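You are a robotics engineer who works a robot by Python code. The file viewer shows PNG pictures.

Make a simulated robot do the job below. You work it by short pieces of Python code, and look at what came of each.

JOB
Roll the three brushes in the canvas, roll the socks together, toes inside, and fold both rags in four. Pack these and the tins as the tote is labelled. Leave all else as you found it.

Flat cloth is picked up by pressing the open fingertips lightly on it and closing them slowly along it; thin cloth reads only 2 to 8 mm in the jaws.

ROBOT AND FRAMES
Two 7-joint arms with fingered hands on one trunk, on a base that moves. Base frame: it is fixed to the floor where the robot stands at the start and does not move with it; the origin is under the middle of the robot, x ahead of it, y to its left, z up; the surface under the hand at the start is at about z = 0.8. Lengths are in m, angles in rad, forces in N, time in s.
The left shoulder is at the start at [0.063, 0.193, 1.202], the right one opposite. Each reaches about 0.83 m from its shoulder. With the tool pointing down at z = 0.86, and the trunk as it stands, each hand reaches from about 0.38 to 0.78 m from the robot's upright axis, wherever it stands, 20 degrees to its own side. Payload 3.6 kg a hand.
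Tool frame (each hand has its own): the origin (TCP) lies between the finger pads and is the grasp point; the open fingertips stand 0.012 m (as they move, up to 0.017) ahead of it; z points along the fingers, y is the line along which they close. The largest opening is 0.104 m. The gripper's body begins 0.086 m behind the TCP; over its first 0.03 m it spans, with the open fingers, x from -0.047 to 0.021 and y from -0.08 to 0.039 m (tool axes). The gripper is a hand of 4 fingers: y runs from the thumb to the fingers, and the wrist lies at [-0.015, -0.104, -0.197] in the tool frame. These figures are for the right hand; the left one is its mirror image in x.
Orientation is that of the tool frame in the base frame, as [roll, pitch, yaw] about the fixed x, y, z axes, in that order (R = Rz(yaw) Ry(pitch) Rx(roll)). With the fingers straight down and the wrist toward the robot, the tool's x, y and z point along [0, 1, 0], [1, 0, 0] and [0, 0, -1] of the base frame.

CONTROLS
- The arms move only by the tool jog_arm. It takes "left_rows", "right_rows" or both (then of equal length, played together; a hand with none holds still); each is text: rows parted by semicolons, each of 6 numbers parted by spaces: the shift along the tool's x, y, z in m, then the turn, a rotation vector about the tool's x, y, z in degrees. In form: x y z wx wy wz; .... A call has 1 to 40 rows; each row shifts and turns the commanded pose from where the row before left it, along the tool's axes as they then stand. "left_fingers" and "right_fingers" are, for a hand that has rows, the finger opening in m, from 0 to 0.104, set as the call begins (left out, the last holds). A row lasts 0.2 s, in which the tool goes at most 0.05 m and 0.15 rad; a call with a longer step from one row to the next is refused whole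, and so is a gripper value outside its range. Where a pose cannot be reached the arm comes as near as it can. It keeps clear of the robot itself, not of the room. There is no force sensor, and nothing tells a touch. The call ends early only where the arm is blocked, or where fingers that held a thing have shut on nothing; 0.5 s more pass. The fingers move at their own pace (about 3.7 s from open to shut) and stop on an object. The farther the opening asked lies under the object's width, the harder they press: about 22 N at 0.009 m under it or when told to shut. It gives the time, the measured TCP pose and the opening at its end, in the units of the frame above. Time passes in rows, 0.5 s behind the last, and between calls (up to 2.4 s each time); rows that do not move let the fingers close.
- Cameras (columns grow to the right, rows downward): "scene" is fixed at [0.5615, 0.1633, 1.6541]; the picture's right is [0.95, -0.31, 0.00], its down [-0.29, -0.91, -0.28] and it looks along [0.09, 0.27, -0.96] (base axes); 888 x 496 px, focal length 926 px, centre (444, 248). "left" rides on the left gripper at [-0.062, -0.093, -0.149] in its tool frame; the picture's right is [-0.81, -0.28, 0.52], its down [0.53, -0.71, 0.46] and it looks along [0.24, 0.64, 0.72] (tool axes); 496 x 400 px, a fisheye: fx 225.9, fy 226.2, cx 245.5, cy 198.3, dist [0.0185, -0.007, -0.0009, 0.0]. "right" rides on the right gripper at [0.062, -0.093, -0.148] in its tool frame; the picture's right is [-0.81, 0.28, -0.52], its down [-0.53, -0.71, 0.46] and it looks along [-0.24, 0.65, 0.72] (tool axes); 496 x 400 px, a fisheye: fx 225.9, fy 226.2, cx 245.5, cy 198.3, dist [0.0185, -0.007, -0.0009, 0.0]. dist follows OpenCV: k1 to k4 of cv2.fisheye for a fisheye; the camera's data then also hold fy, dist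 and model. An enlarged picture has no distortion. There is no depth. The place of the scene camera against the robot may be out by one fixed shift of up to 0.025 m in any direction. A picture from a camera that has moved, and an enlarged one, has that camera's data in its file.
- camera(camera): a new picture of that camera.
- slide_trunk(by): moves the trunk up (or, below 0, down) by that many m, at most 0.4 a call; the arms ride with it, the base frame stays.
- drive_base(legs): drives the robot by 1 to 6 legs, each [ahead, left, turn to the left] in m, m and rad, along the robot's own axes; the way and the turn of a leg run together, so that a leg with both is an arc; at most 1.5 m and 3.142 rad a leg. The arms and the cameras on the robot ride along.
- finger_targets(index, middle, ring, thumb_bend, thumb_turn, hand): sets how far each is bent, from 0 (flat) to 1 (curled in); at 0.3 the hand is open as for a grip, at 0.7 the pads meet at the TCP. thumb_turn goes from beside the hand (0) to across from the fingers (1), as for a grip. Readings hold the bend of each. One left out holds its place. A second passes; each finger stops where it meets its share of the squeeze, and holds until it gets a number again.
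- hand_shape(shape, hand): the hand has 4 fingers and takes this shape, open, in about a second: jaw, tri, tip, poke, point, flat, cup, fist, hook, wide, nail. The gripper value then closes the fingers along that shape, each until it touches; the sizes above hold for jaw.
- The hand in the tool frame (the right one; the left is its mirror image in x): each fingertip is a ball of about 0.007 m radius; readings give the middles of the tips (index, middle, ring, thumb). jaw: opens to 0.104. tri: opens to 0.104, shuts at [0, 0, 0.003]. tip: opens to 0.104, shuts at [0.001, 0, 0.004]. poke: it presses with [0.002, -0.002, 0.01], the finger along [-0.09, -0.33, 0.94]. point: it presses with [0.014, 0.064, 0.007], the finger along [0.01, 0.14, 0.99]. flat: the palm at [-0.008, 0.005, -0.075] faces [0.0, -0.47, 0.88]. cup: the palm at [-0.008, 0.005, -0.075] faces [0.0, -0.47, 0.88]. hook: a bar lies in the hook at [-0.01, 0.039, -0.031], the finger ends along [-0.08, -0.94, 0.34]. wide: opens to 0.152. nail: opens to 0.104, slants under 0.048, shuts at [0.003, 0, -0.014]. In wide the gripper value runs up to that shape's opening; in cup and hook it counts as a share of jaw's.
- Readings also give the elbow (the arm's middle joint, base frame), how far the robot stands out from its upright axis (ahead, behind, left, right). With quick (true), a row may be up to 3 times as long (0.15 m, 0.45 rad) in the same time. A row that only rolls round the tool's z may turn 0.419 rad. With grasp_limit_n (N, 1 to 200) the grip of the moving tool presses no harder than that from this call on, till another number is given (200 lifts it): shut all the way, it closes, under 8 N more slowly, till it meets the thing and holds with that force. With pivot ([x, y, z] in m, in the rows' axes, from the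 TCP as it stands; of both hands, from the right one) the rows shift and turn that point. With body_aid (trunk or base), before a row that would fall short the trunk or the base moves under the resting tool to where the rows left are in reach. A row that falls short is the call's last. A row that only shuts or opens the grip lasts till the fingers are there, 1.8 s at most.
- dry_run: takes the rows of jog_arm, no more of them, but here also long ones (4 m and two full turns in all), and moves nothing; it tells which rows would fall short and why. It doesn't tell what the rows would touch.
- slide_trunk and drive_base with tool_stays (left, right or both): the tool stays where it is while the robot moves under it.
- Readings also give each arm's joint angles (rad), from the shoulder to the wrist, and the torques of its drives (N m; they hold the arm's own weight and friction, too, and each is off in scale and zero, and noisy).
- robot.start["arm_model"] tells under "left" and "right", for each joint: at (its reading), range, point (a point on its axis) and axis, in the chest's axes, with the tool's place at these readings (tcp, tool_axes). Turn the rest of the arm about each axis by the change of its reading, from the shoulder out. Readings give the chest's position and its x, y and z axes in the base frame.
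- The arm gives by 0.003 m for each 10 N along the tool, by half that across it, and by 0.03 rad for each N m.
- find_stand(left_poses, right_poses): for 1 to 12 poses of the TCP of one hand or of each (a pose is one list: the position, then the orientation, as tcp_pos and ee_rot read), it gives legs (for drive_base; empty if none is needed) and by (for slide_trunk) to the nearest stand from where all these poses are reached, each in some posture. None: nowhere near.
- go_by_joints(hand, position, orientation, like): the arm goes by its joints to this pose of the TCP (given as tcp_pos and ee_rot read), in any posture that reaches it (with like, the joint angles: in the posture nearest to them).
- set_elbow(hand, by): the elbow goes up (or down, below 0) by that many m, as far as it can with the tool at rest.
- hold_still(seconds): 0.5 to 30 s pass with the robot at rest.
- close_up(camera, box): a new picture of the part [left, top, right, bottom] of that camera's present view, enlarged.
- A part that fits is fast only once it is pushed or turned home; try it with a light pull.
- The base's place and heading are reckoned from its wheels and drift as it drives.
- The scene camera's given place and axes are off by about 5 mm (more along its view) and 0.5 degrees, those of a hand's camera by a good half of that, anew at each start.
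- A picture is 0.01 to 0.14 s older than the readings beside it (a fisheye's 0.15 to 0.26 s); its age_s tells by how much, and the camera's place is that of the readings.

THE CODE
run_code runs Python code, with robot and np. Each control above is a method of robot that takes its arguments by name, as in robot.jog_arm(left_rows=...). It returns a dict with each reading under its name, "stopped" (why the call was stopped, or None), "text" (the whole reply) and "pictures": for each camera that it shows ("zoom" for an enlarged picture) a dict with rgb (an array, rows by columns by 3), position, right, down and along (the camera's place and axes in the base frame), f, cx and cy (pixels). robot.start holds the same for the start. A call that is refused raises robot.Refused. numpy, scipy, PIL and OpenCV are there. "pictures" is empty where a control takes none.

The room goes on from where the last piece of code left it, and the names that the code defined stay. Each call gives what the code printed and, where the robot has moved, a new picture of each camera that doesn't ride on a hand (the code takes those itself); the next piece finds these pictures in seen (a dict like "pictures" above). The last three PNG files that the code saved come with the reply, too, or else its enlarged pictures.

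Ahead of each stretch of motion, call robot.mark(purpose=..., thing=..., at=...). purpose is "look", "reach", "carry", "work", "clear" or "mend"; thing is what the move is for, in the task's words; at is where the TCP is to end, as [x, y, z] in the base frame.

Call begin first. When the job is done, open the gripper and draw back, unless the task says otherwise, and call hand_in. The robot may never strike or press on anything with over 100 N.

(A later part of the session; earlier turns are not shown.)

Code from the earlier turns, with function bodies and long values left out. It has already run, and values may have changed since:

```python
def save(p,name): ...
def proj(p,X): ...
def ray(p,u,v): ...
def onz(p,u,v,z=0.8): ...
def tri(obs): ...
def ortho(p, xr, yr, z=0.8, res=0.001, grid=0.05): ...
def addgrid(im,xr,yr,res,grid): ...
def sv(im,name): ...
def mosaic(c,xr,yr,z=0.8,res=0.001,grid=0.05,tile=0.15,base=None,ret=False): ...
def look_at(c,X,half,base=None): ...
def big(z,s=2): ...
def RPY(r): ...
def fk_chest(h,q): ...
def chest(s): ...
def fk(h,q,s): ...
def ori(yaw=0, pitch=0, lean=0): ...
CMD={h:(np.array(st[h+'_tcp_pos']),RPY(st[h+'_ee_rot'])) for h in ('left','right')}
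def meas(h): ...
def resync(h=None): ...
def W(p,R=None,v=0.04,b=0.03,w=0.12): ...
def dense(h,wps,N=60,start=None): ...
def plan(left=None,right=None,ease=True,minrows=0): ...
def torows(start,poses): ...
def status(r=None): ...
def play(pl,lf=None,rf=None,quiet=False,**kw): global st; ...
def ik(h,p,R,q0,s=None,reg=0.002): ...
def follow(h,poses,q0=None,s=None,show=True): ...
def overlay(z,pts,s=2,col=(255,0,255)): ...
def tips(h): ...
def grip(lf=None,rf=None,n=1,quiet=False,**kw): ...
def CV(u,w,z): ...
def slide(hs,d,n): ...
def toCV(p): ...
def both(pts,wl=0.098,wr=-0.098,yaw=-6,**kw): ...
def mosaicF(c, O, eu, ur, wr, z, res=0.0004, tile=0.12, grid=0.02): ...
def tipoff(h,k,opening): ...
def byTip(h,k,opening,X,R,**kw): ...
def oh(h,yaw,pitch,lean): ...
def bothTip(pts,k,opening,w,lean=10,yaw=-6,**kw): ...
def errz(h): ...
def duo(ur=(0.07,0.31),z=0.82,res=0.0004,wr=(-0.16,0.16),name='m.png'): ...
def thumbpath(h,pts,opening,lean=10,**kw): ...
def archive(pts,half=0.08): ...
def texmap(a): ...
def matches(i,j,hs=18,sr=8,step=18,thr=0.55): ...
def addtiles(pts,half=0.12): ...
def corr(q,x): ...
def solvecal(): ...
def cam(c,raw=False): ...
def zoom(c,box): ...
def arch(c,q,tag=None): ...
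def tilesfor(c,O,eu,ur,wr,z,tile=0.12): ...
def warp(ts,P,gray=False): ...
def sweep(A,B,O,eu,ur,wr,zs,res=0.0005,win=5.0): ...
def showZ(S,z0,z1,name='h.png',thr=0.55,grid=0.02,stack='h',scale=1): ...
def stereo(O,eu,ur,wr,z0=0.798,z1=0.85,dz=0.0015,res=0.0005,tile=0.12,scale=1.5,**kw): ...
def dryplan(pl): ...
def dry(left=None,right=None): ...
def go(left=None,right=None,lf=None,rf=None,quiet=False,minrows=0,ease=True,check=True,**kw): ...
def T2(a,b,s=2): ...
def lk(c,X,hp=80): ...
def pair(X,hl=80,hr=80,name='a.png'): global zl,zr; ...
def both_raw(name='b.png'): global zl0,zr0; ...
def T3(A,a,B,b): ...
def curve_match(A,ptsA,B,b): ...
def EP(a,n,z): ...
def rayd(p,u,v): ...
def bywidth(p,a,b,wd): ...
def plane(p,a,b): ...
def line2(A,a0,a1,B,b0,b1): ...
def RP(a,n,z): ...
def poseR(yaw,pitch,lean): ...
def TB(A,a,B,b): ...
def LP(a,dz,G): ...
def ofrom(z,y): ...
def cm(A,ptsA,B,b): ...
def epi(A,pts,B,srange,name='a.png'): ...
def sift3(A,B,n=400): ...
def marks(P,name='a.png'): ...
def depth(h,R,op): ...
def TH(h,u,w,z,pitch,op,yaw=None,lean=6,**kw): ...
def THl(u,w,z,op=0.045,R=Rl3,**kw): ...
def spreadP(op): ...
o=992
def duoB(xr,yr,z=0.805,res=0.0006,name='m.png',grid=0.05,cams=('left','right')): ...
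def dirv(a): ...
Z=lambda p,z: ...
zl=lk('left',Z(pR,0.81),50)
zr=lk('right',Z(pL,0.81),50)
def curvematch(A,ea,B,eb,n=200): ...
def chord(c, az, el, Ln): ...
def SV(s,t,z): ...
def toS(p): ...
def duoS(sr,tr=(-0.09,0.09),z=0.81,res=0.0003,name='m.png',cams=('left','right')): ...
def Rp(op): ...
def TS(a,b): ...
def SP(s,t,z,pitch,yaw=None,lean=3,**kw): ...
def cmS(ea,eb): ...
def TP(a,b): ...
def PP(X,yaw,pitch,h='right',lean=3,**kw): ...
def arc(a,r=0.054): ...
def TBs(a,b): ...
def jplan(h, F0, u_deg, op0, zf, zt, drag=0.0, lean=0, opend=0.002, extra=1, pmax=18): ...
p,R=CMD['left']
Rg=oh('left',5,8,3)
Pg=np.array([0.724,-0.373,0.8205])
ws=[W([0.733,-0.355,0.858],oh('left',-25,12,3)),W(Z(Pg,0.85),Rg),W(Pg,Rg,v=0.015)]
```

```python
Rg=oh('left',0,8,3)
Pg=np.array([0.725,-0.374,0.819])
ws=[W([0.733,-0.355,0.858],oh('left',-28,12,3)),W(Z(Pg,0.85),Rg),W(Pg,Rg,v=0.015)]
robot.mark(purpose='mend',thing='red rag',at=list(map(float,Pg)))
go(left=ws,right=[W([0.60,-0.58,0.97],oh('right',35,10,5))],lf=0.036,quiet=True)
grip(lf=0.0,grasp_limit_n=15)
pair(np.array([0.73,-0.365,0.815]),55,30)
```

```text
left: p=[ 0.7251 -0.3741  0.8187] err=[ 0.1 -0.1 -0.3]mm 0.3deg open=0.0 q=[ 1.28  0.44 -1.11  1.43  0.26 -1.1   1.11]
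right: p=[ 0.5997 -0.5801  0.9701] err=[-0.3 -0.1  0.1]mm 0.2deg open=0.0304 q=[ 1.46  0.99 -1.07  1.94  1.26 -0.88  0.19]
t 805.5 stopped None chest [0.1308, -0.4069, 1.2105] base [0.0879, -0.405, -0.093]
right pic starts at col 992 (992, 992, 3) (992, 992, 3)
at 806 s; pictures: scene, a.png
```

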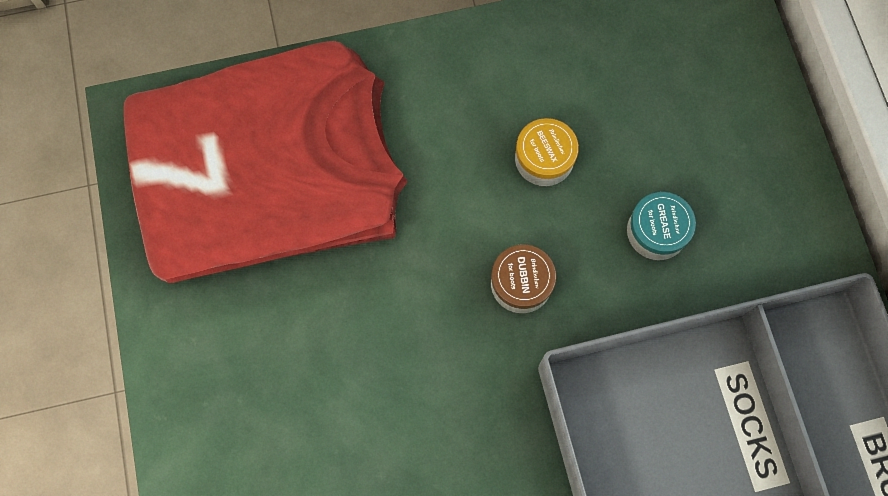

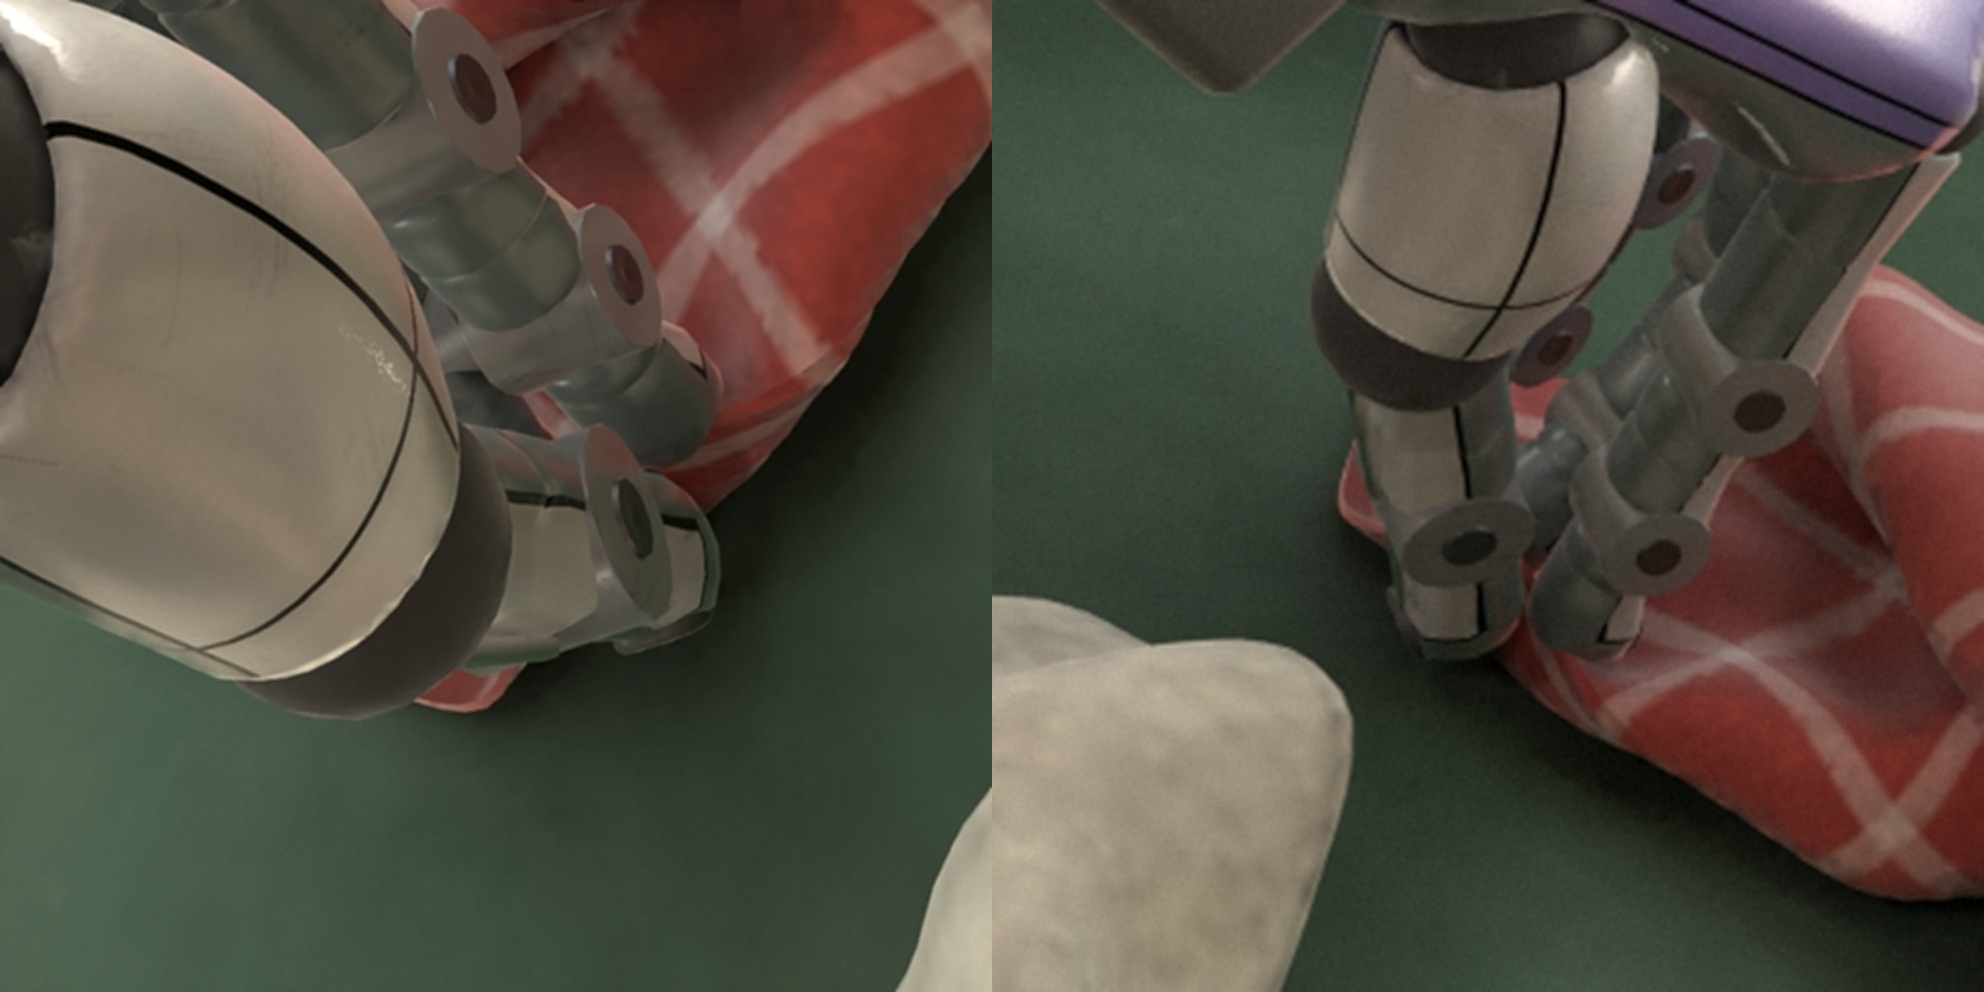

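```python
p,R=CMD['left']
robot.mark(purpose='carry',thing='red rag',at=list(map(float,p+[0,0,0.05])))
try: go(left=[W(p+[0,0,0.05],R,v=0.015)])
except Exception as e: print(e)
pair(np.array([0.73,-0.365,0.84]),70,45)
```

```text
left: p=[ 0.7246 -0.3745  0.8689] err=[-0.4 -0.5 -0.1]mm 0.3deg open=0.0 q=[ 1.35  0.47 -1.09  1.53  0.33 -1.21  1.09]
right: p=[ 0.5997 -0.5802  0.97  ] err=[-0.3 -0.2  0. ]mm 0.2deg open=0.0304 q=[ 1.46  0.99 -1.07  1.94  1.25 -0.87  0.19]
t 807.7 stopped None chest [0.1306, -0.4069, 1.2111] base [0.0879, -0.405, -0.093]
right pic starts at col 992 (992, 992, 3) (992, 992, 3)
at 808 s; pictures: scene, a.png
```

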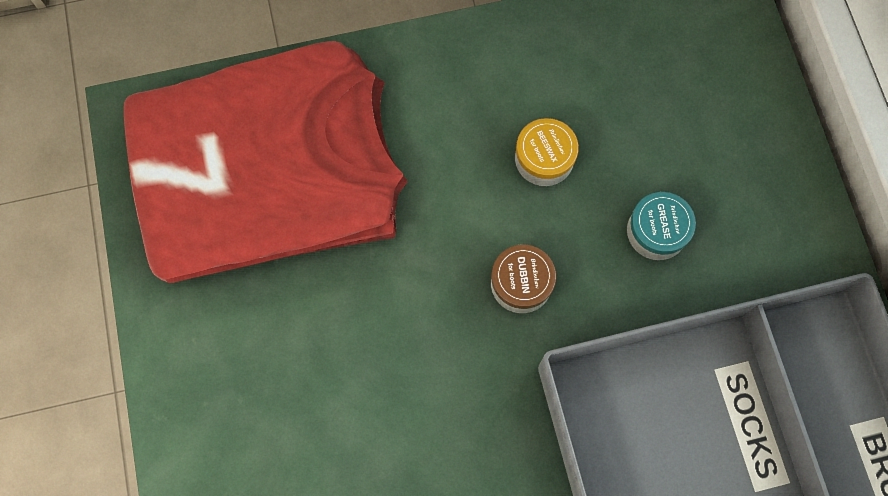

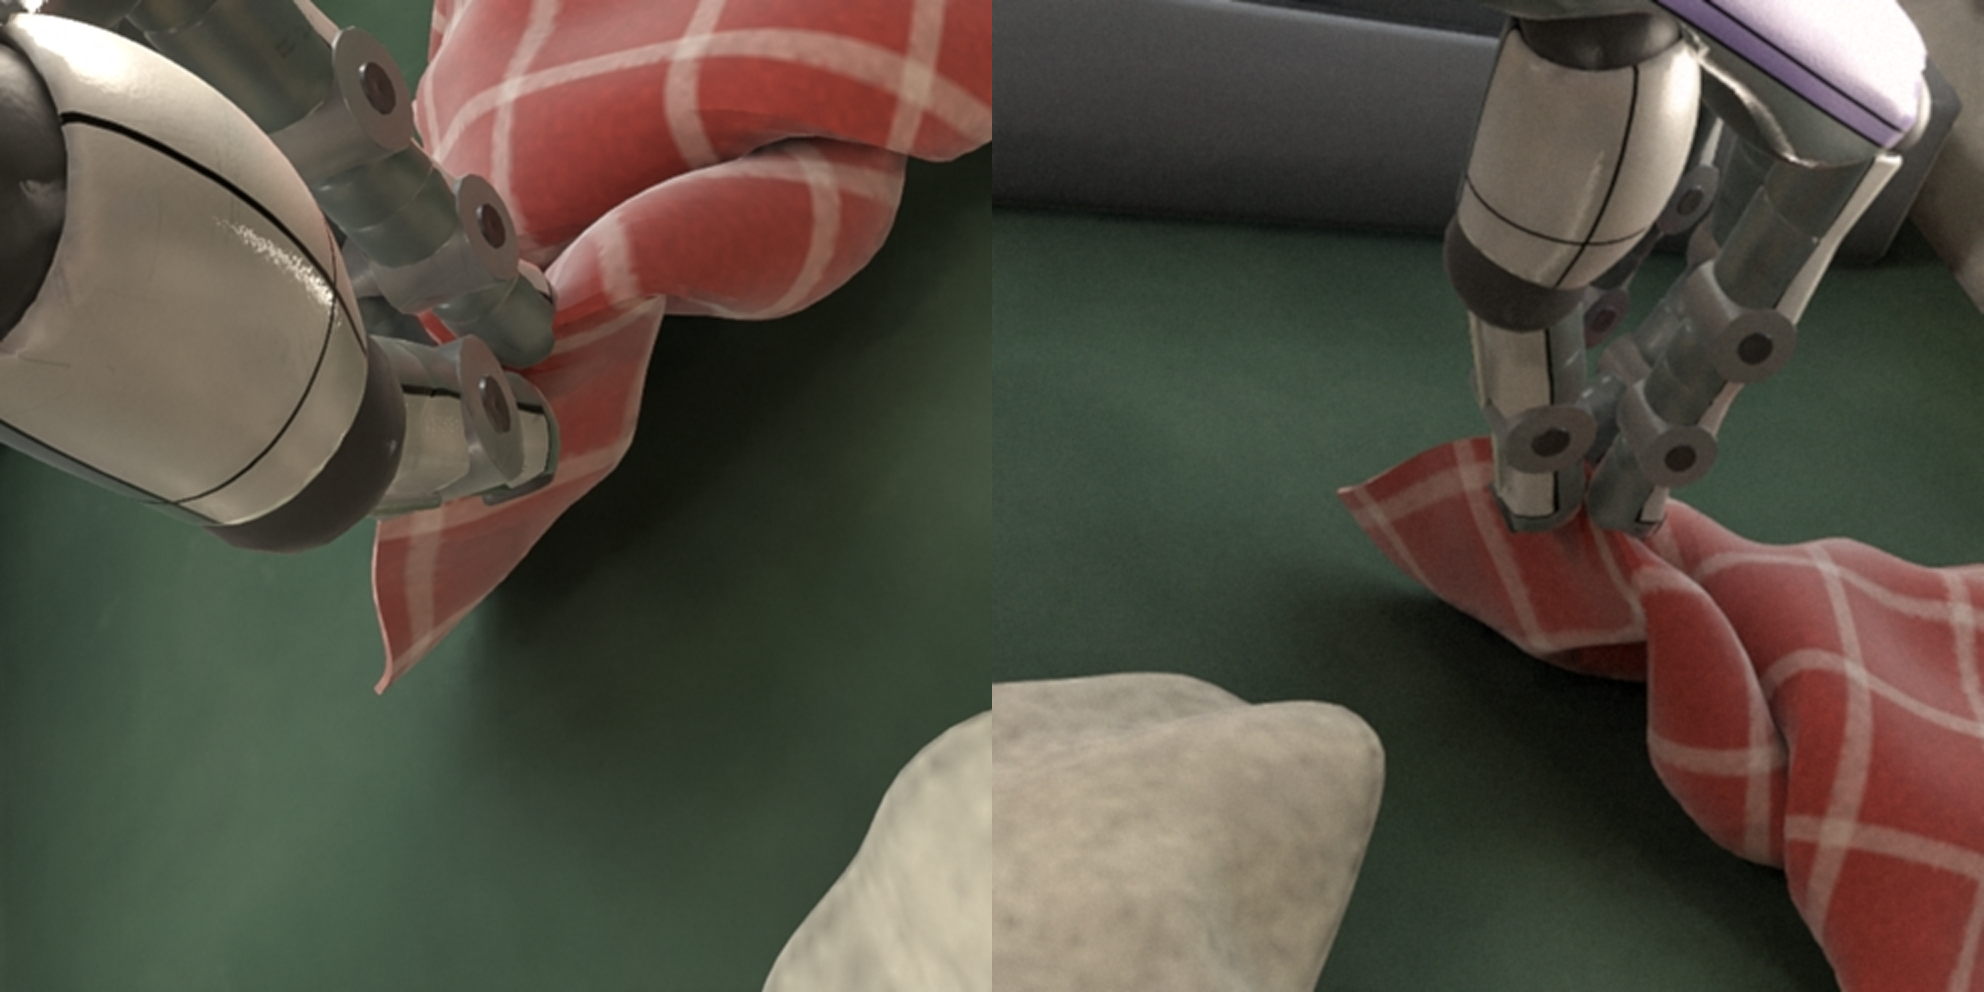

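```python
wl=[W([0.74,-0.38,1.0],oh('left',-5,20,3),v=0.03),W([0.72,-0.37,1.16],oh('left',-10,38,3),v=0.03),W([0.64,-0.37,1.20],oh('left',-15,40,3),v=0.025)]
wr=[W([0.58,-0.62,0.97],oh('right',25,20,40))]
print(dry(wl,wr))
```

```text
True
at 808 s; pictures: scene
```

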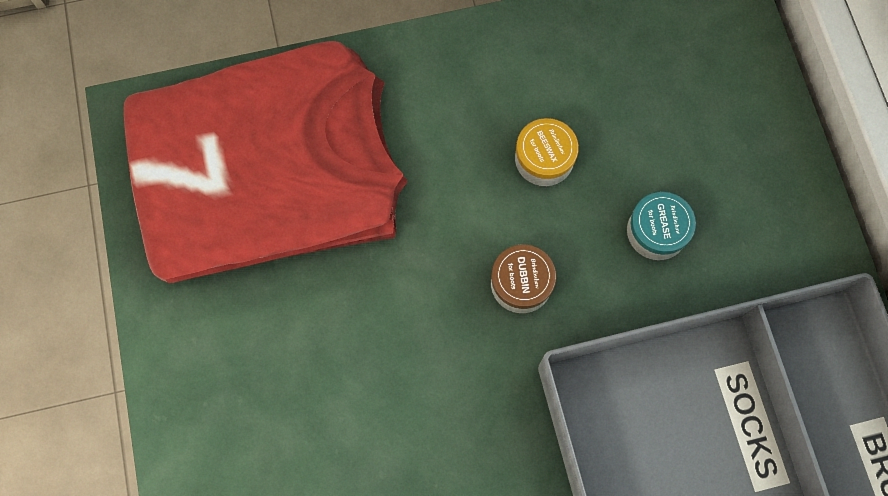

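```python
wl=[W([0.74,-0.38,1.0],oh('left',-5,20,3),v=0.03),W([0.72,-0.37,1.20],oh('left',-12,40,3),v=0.03)]
robot.mark(purpose='carry',thing='red rag',at=[0.72,-0.37,1.20])
try: go(left=wl,right=wr)
except Exception as e: print(e)
robot.hold_still(seconds=0.5)
both_raw()
```

```text
left: p=[ 0.7199 -0.3705  1.1995] err=[-0.1 -0.5 -0.5]mm 0.3deg open=0.0 q=[ 1.68  0.65 -0.87  1.99  0.41 -1.28  0.93]
right: p=[ 0.5793 -0.6205  0.9705] err=[-0.7 -0.5  0.5]mm 0.2deg open=0.0304 q=[ 1.12  1.09 -0.81  1.66  2.23 -0.75 -0.48]
t 810.9 stopped None chest [0.1309, -0.4068, 1.2104] base [0.0879, -0.405, -0.093]
at 812 s; pictures: scene, b.png
```

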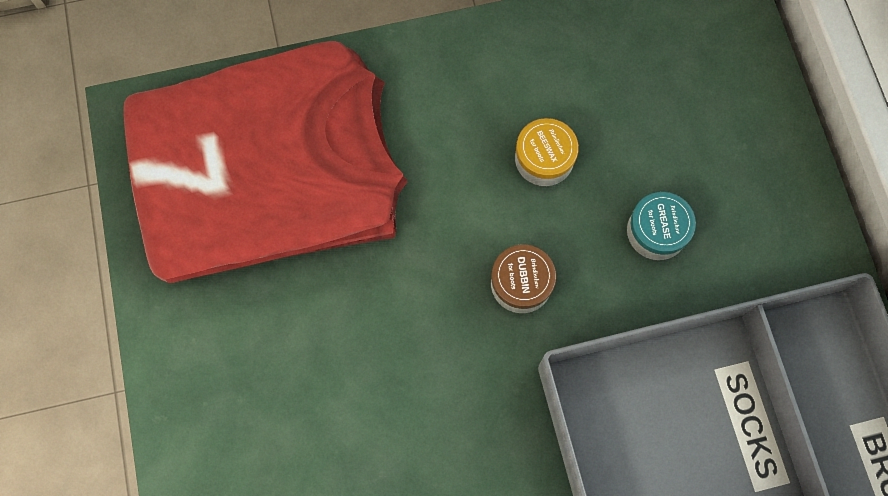

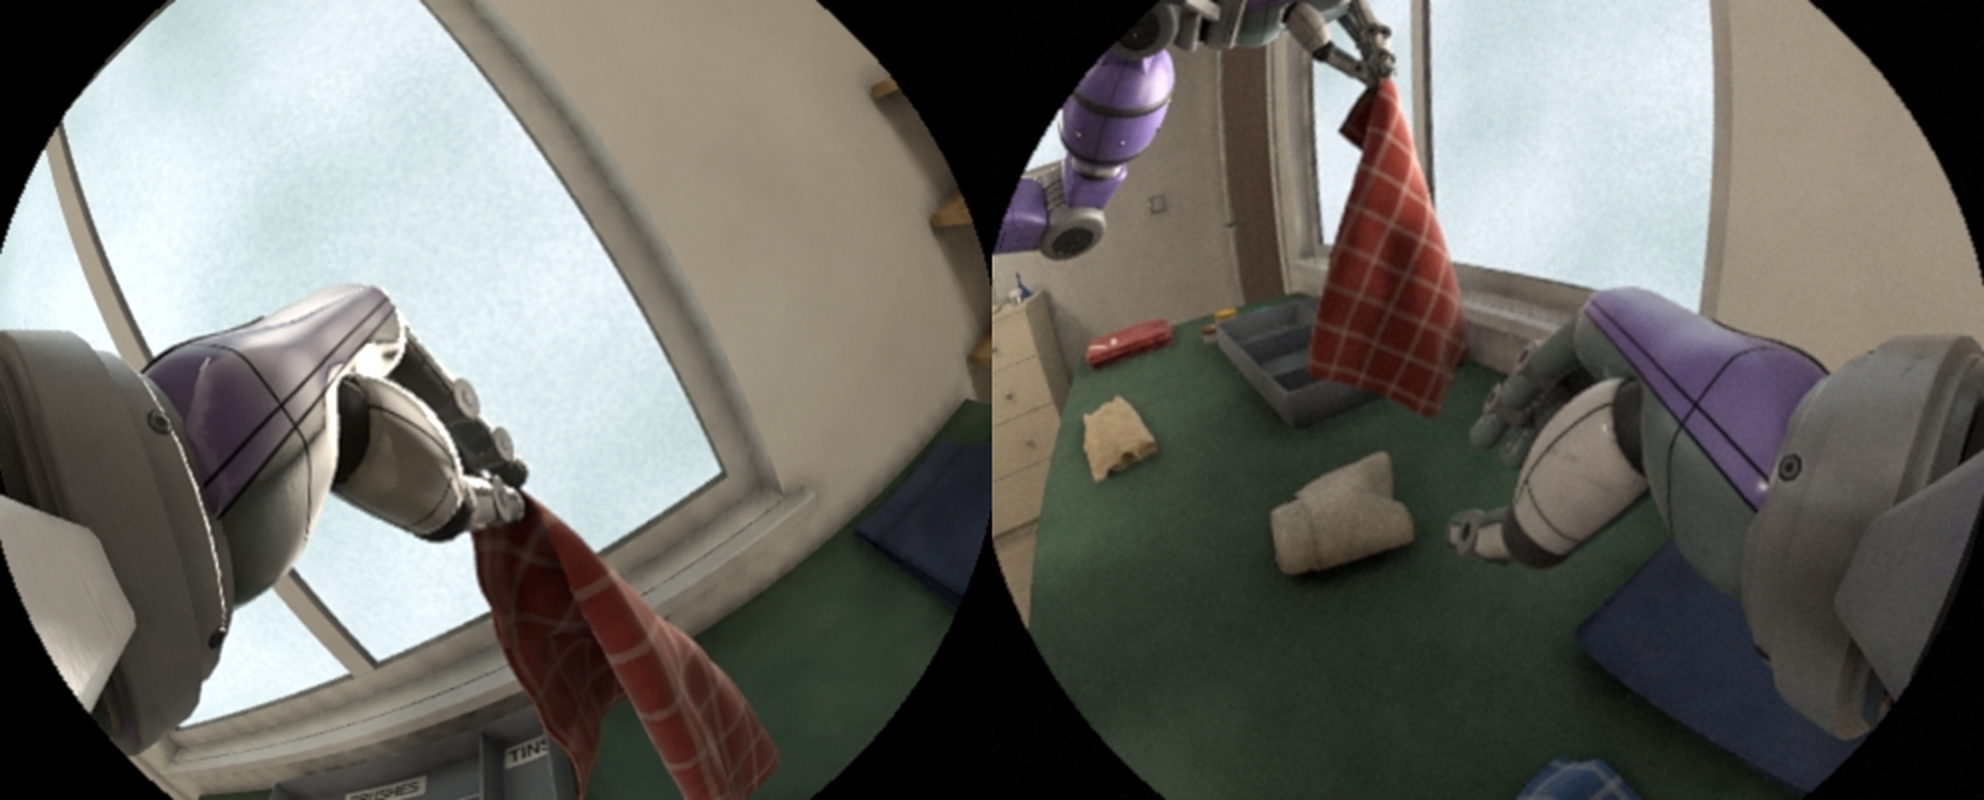

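```python
robot.mark(purpose='carry',thing='red rag',at=[0.47,-0.32,1.20])
try: go(left=[W([0.635,-0.365,1.20],oh('left',-12,35,3),v=0.025)],quiet=True)
except Exception as e: print(e)
st=robot.drive_base(legs=[[-0.17,0.03,0.0]]); resync(); status()
robot.hold_still(seconds=1.0)
X=meas('left')[0] if isinstance(meas('left'),tuple) else None
print(X)
both_raw()
pair(X+[0,0,-0.16],90,110)
```

```text
left: p=[ 0.4661 -0.3213  1.2001] err=[0. 0. 0.]mm 0.0deg open=0.0 q=[ 1.69  0.7  -0.83  2.27  0.53 -1.56  1.02]
right: p=[ 0.4097 -0.5767  0.9711] err=[0. 0. 0.]mm 0.0deg open=0.0304 q=[ 1.12  1.08 -0.81  1.66  2.23 -0.75 -0.48]
t 815.4 stopped None chest [-0.0383, -0.3607, 1.211] base [-0.0806, -0.3566, -0.098]
[ 0.4661 -0.3213  1.2001]
right pic starts at col 992 (992, 992, 3) (992, 992, 3)
at 818 s; pictures: scene, b.png, a.png
```

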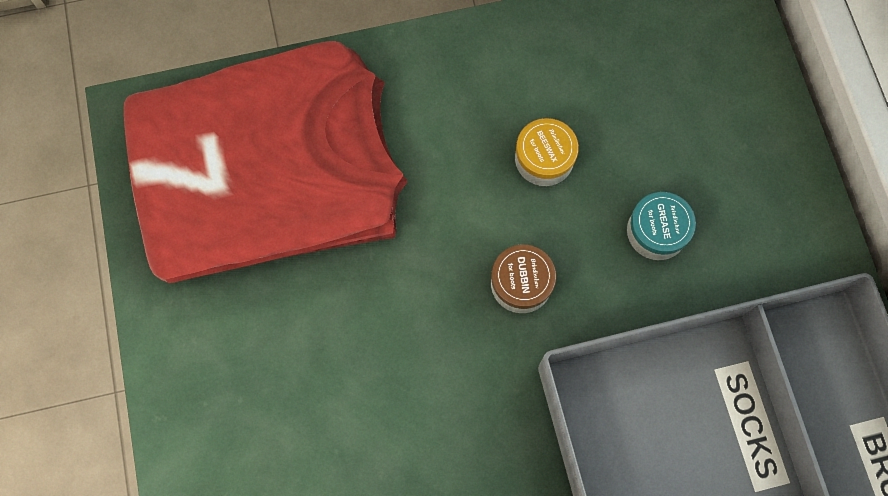

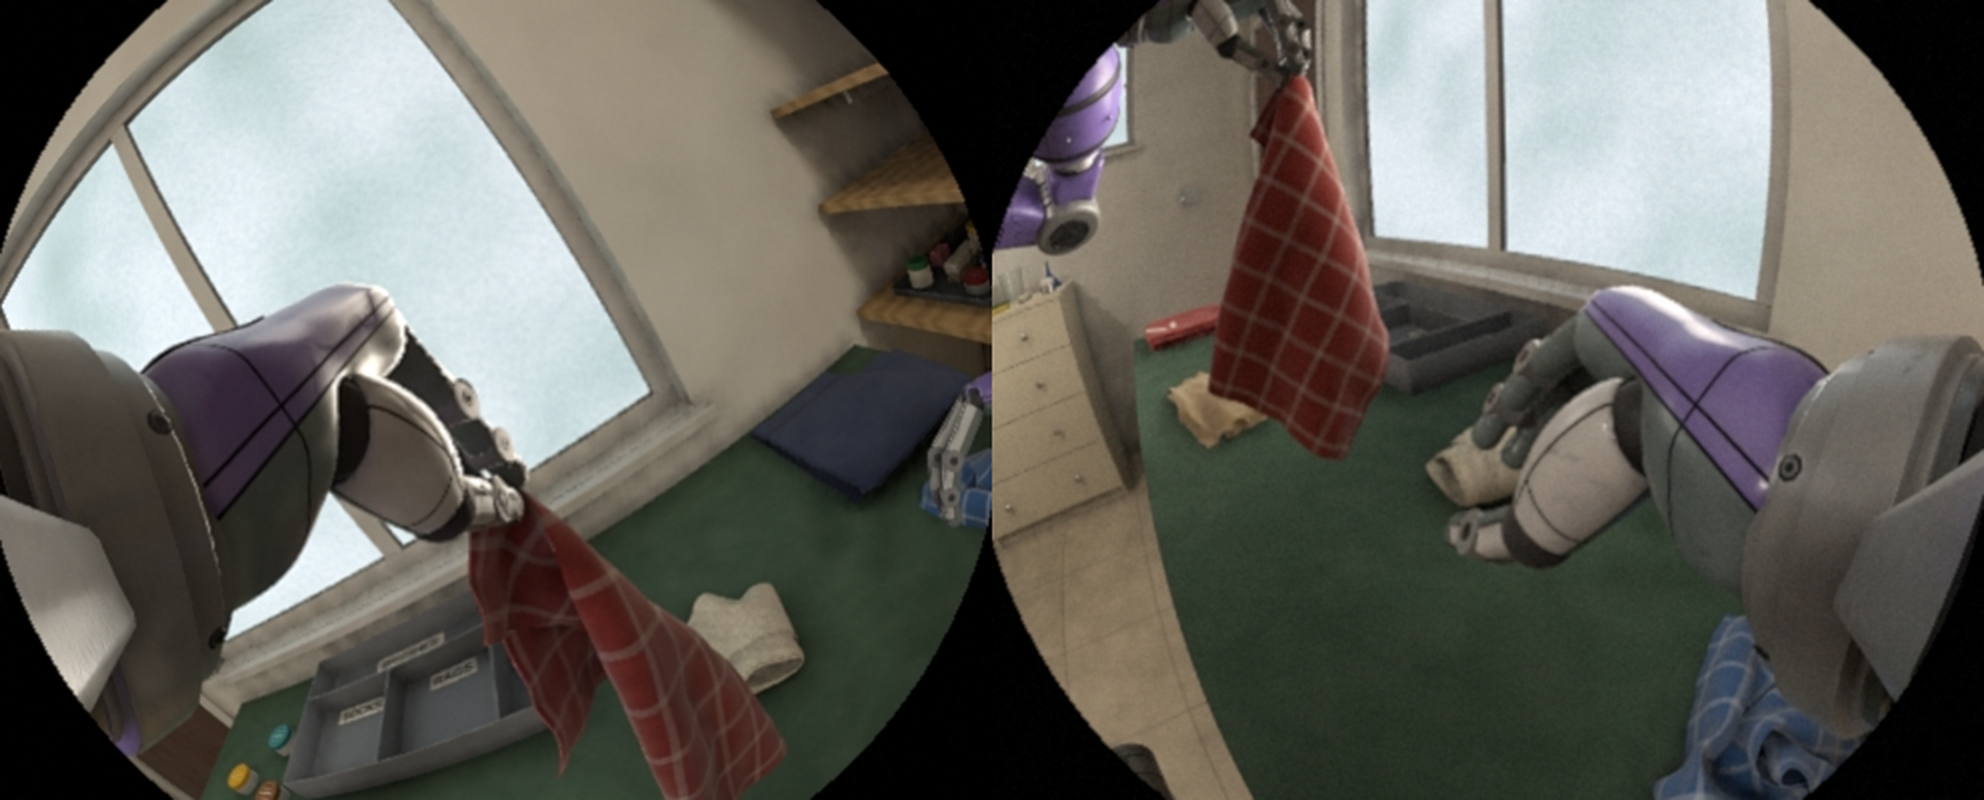

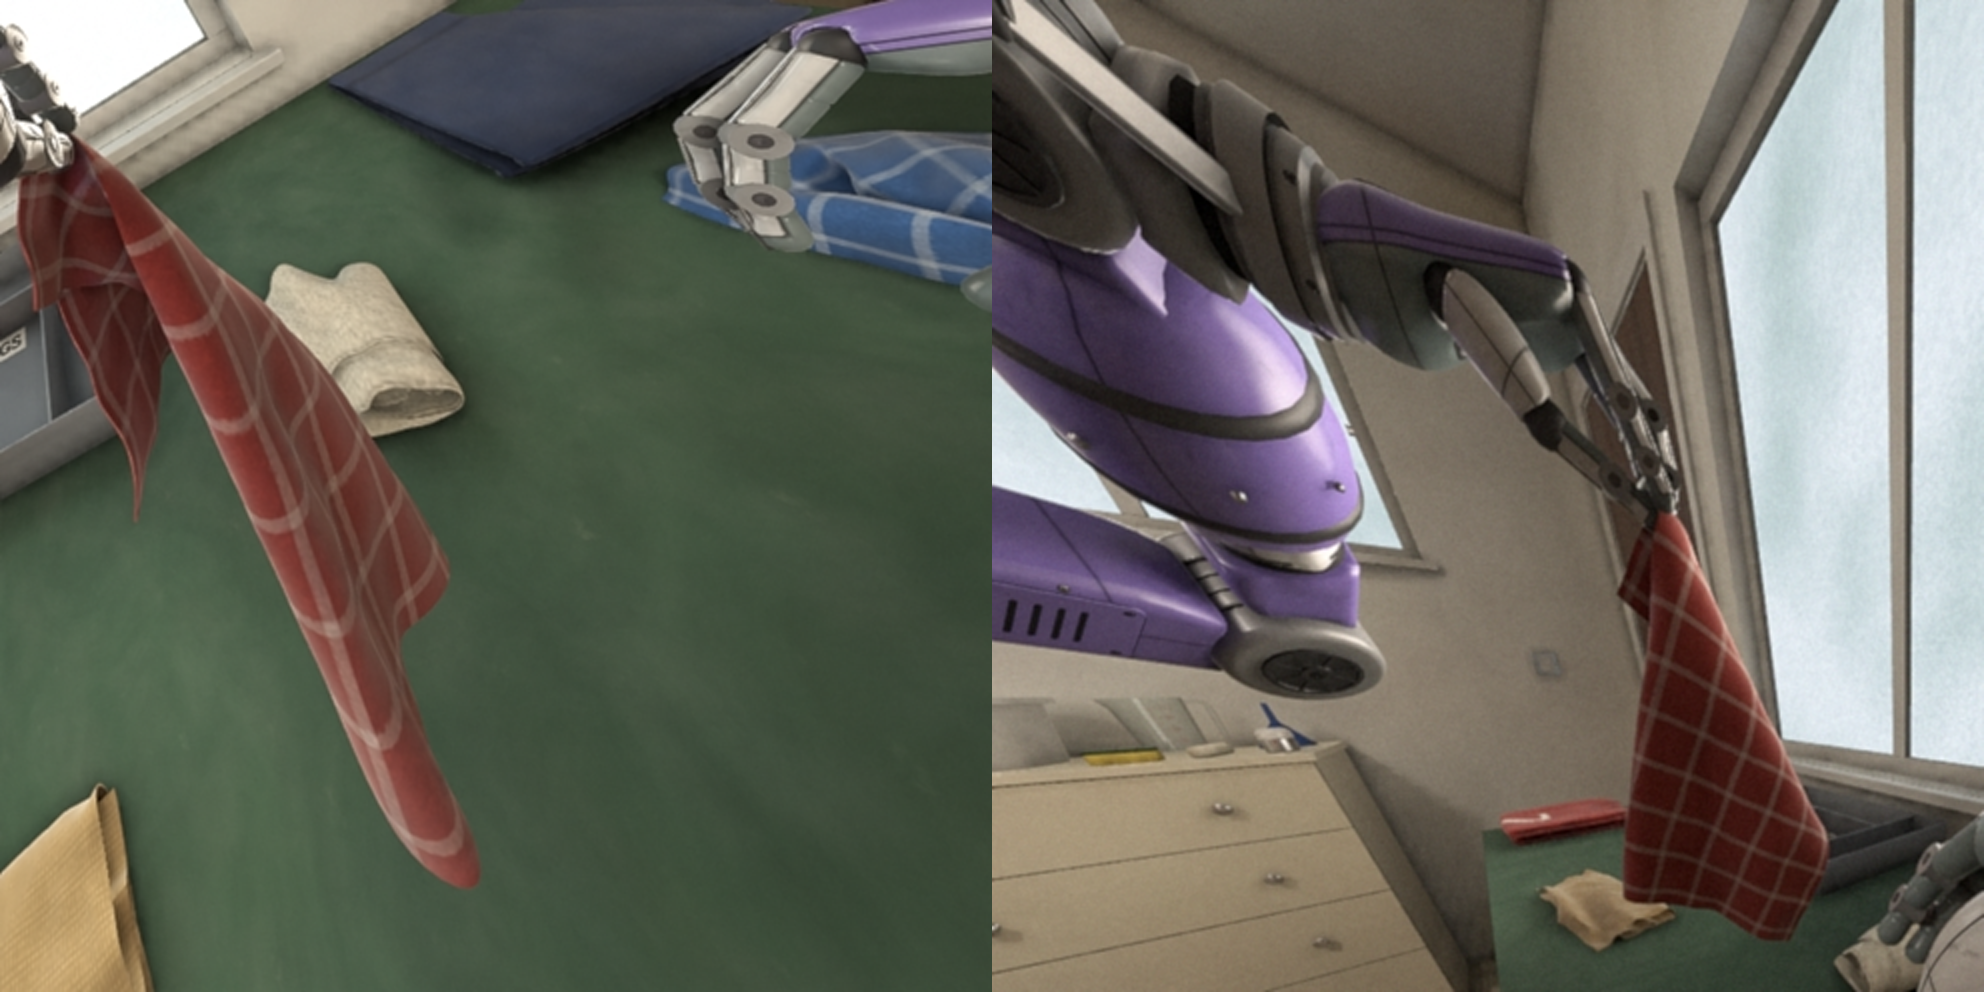

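```python
r=TBs((450,582),(1790,940)); print(r)
pair(r[0]+[0,0,0.02],35,45)
```

```text
(array([ 0.4669, -0.3674,  0.8586]), array([0.0228, 0.0228]))
right pic starts at col 992 (992, 992, 3) (992, 992, 3)
at 821 s; pictures: a.png
```

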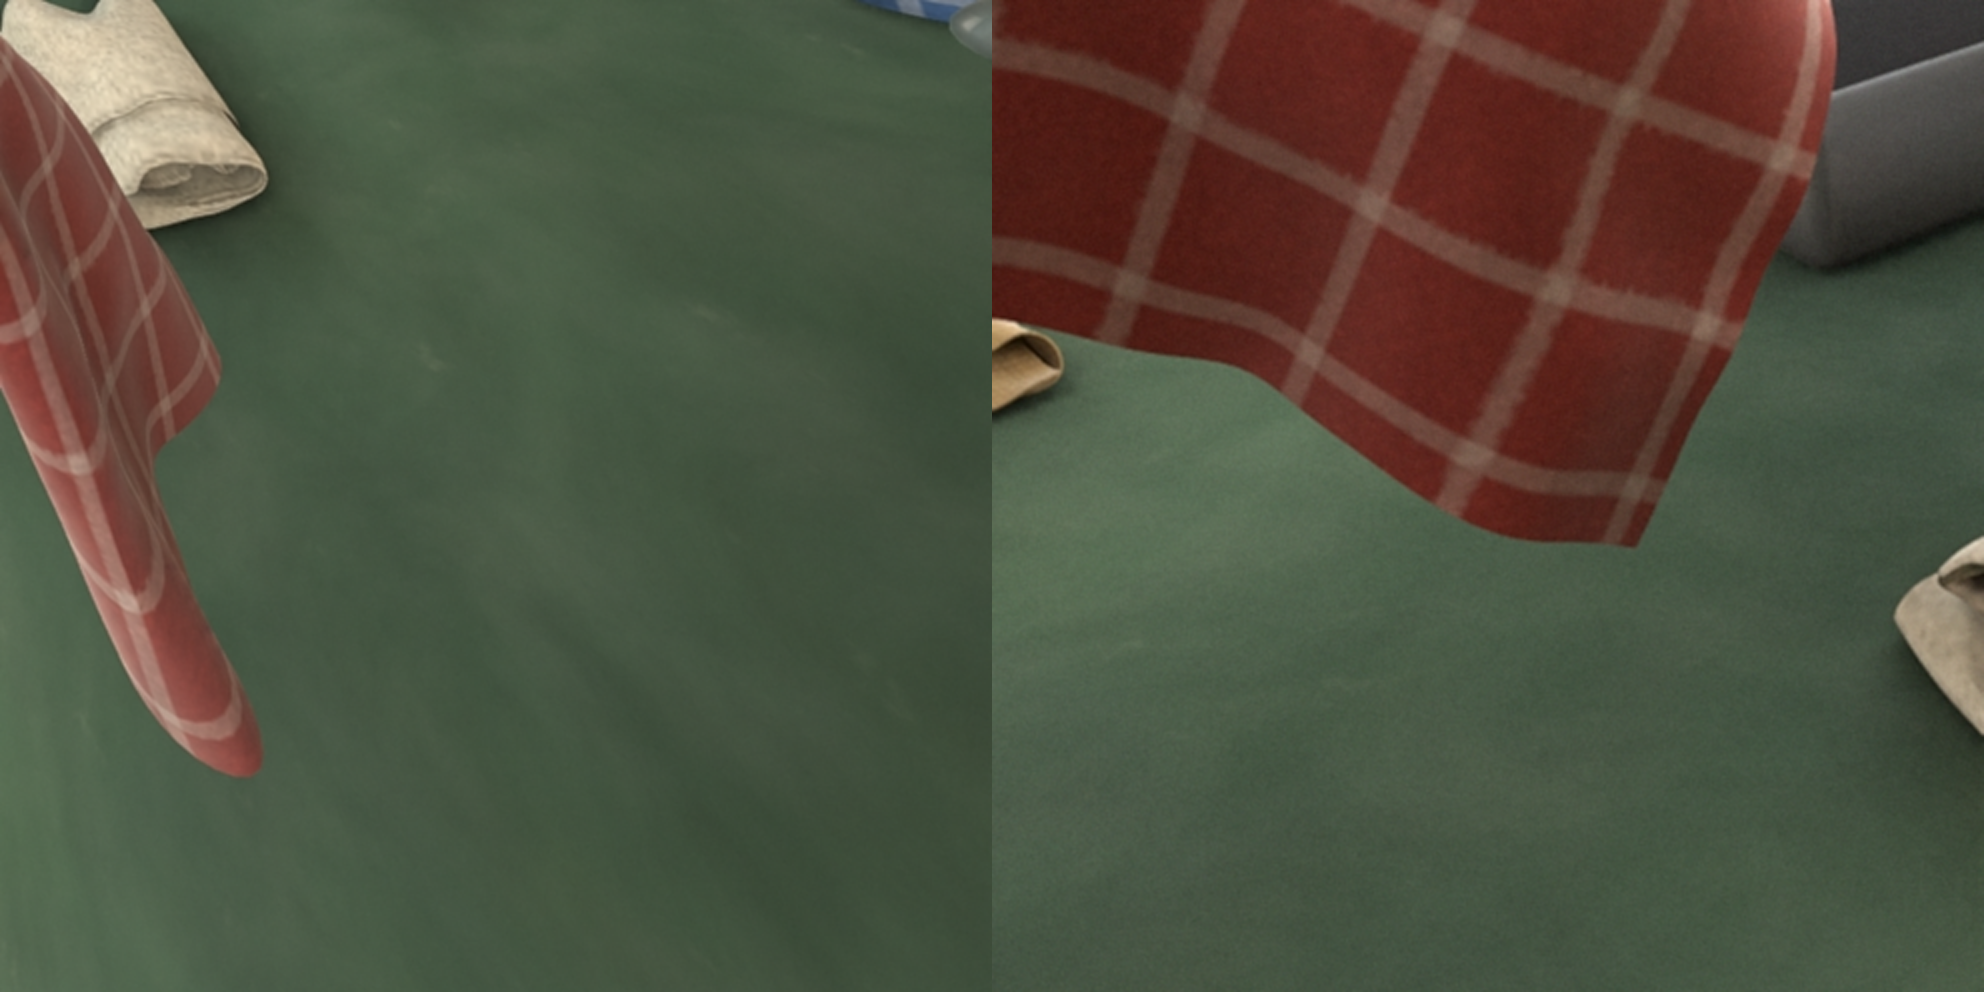

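```python
from PIL import Image, ImageDraw
def epi(pts,rng,name='e.png',src='r'):
    A,B=(zr,zl) if src=='r' else (zl,zr)
    im=Image.fromarray(B['rgb']).resize((B['rgb'].shape[1]*2,B['rgb'].shape[0]*2),Image.BICUBIC); dr=ImageDraw.Draw(im)
    for j,(u_,v_) in enumerate(pts):
        if src=='r': u_=u_-o
        dd=ray(A,u_/2,v_/2); dd=dd/np.linalg.norm(dd)
        for t in np.arange(*rng):
            X=A['position']+t*dd; q=proj(B,X)*2
            dr.ellipse([q[0]-2,q[1]-2,q[0]+2,q[1]+2],fill=['yellow','cyan','magenta','white','lime'][j%5]); dr.text((q[0]+4,q[1]-10),'%d'%round(t*100),fill=['yellow','cyan','magenta','white','lime'][j%5])
    im.save(name)
def along(pic,uv,t):
    dd=ray(pic,uv[0]/2,uv[1]/2); dd=dd/np.linalg.norm(dd); return pic['position']+t*dd
epi([(1637,547),(1710,330),(1785,160),(1128,290)],(0.30,0.46,0.01))
pts=[(1632,490),(1710,330),(1785,160),(1470,458),(1308,357),(1128,290),(1557,292),(1628,105),(1372,208)]
D=[along(zr,(a-o,b),1)-zr['position'] for a,b in pts]
for i,j in [(0,1),(1,2),(0,3),(3,4),(4,5),(3,6),(6,7),(4,8),(6,8),(1,6)]: print(i,j,round(0.034/np.linalg.norm(D[i]-D[j]),3))
print(zr['position'], along(zr,(1637-o,547),0.38))
```

```text
0 1 0.435
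1 2 0.409
0 3 0.486
3 4 0.429
4 5 0.455
3 6 0.422
6 7 0.386
4 8 0.496
6 8 0.402
1 6 0.499
[ 0.30016332 -0.67974032  1.08691667] [ 0.46287216 -0.40434164  0.88177916]
at 821 s; pictures: e.png
```

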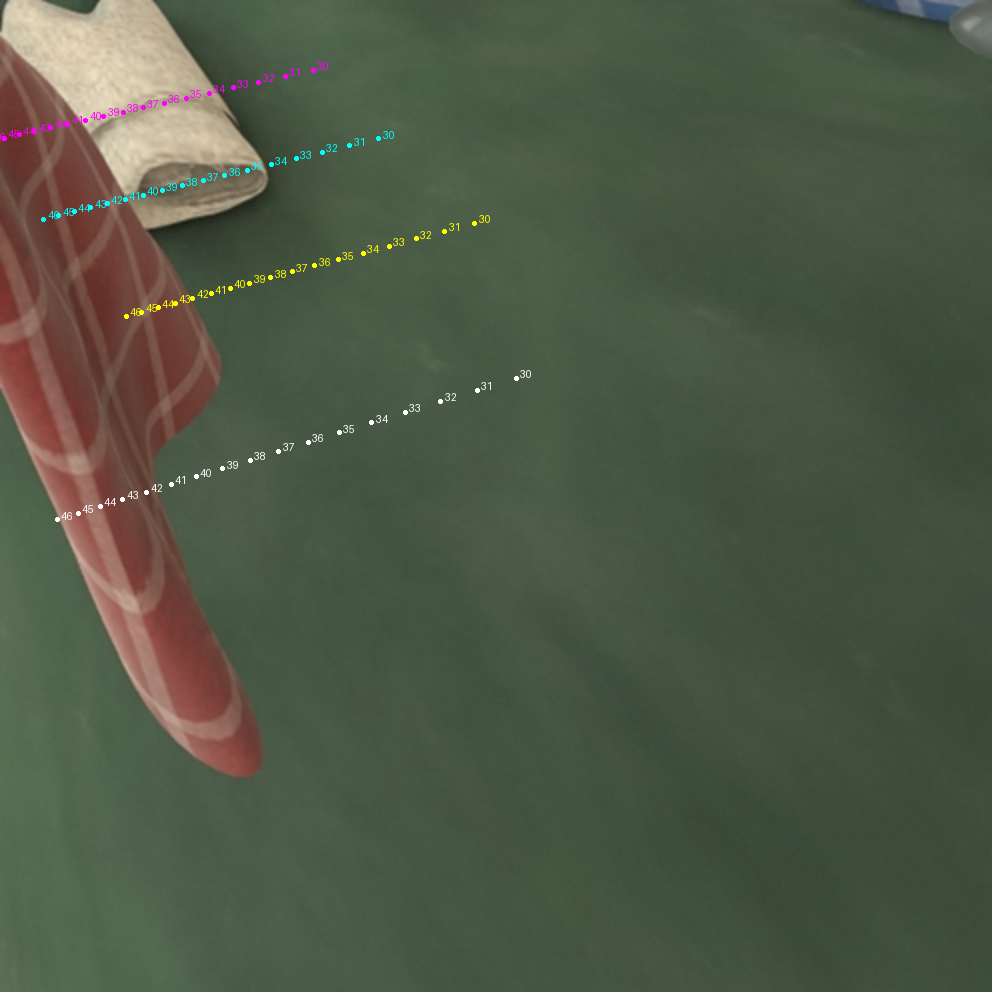

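```python
wl=[W([0.43,-0.33,1.25],oh('left',-65,35,-8),v=0.02,w=0.09)]
wr=[W([0.47,-0.50,0.94],oh('right',35,5,58))]
print(dry(wl,wr+[W([0.455,-0.37,0.915],oh('right',35,0,65))]))
```

```text
True
at 821 s; pictures: scene
```

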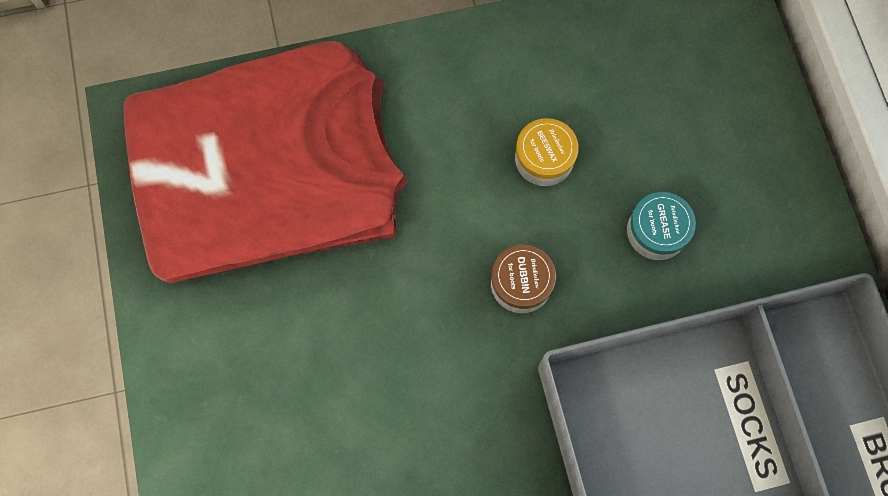

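```python
robot.mark(purpose='reach',thing='red rag',at=[0.47,-0.50,0.94])
try: go(left=wl,right=wr,rf=0.04)
except Exception as e: print(e)
robot.hold_still(seconds=1.5)
both_raw()
pair(np.array([0.41,-0.37,0.93]),40,70)
```

```text
left: p=[ 0.4306 -0.3304  1.2495] err=[ 0.6 -0.4 -0.5]mm 0.2deg open=0.0 q=[ 1.7   0.87 -0.62  2.02  1.5  -1.04  0.04]
right: p=[ 0.47   -0.5001  0.9401] err=[ 0.  -0.1  0.1]mm 0.2deg open=0.0399 q=[ 1.44  0.53 -0.96  0.87  2.22 -1.29 -0.42]
t 823.4 stopped None chest [-0.0379, -0.3609, 1.211] base [-0.081, -0.3565, -0.098]
right pic starts at col 992 (992, 992, 3) (992, 992, 3)
at 825 s; pictures: scene, b.png, a.png
```

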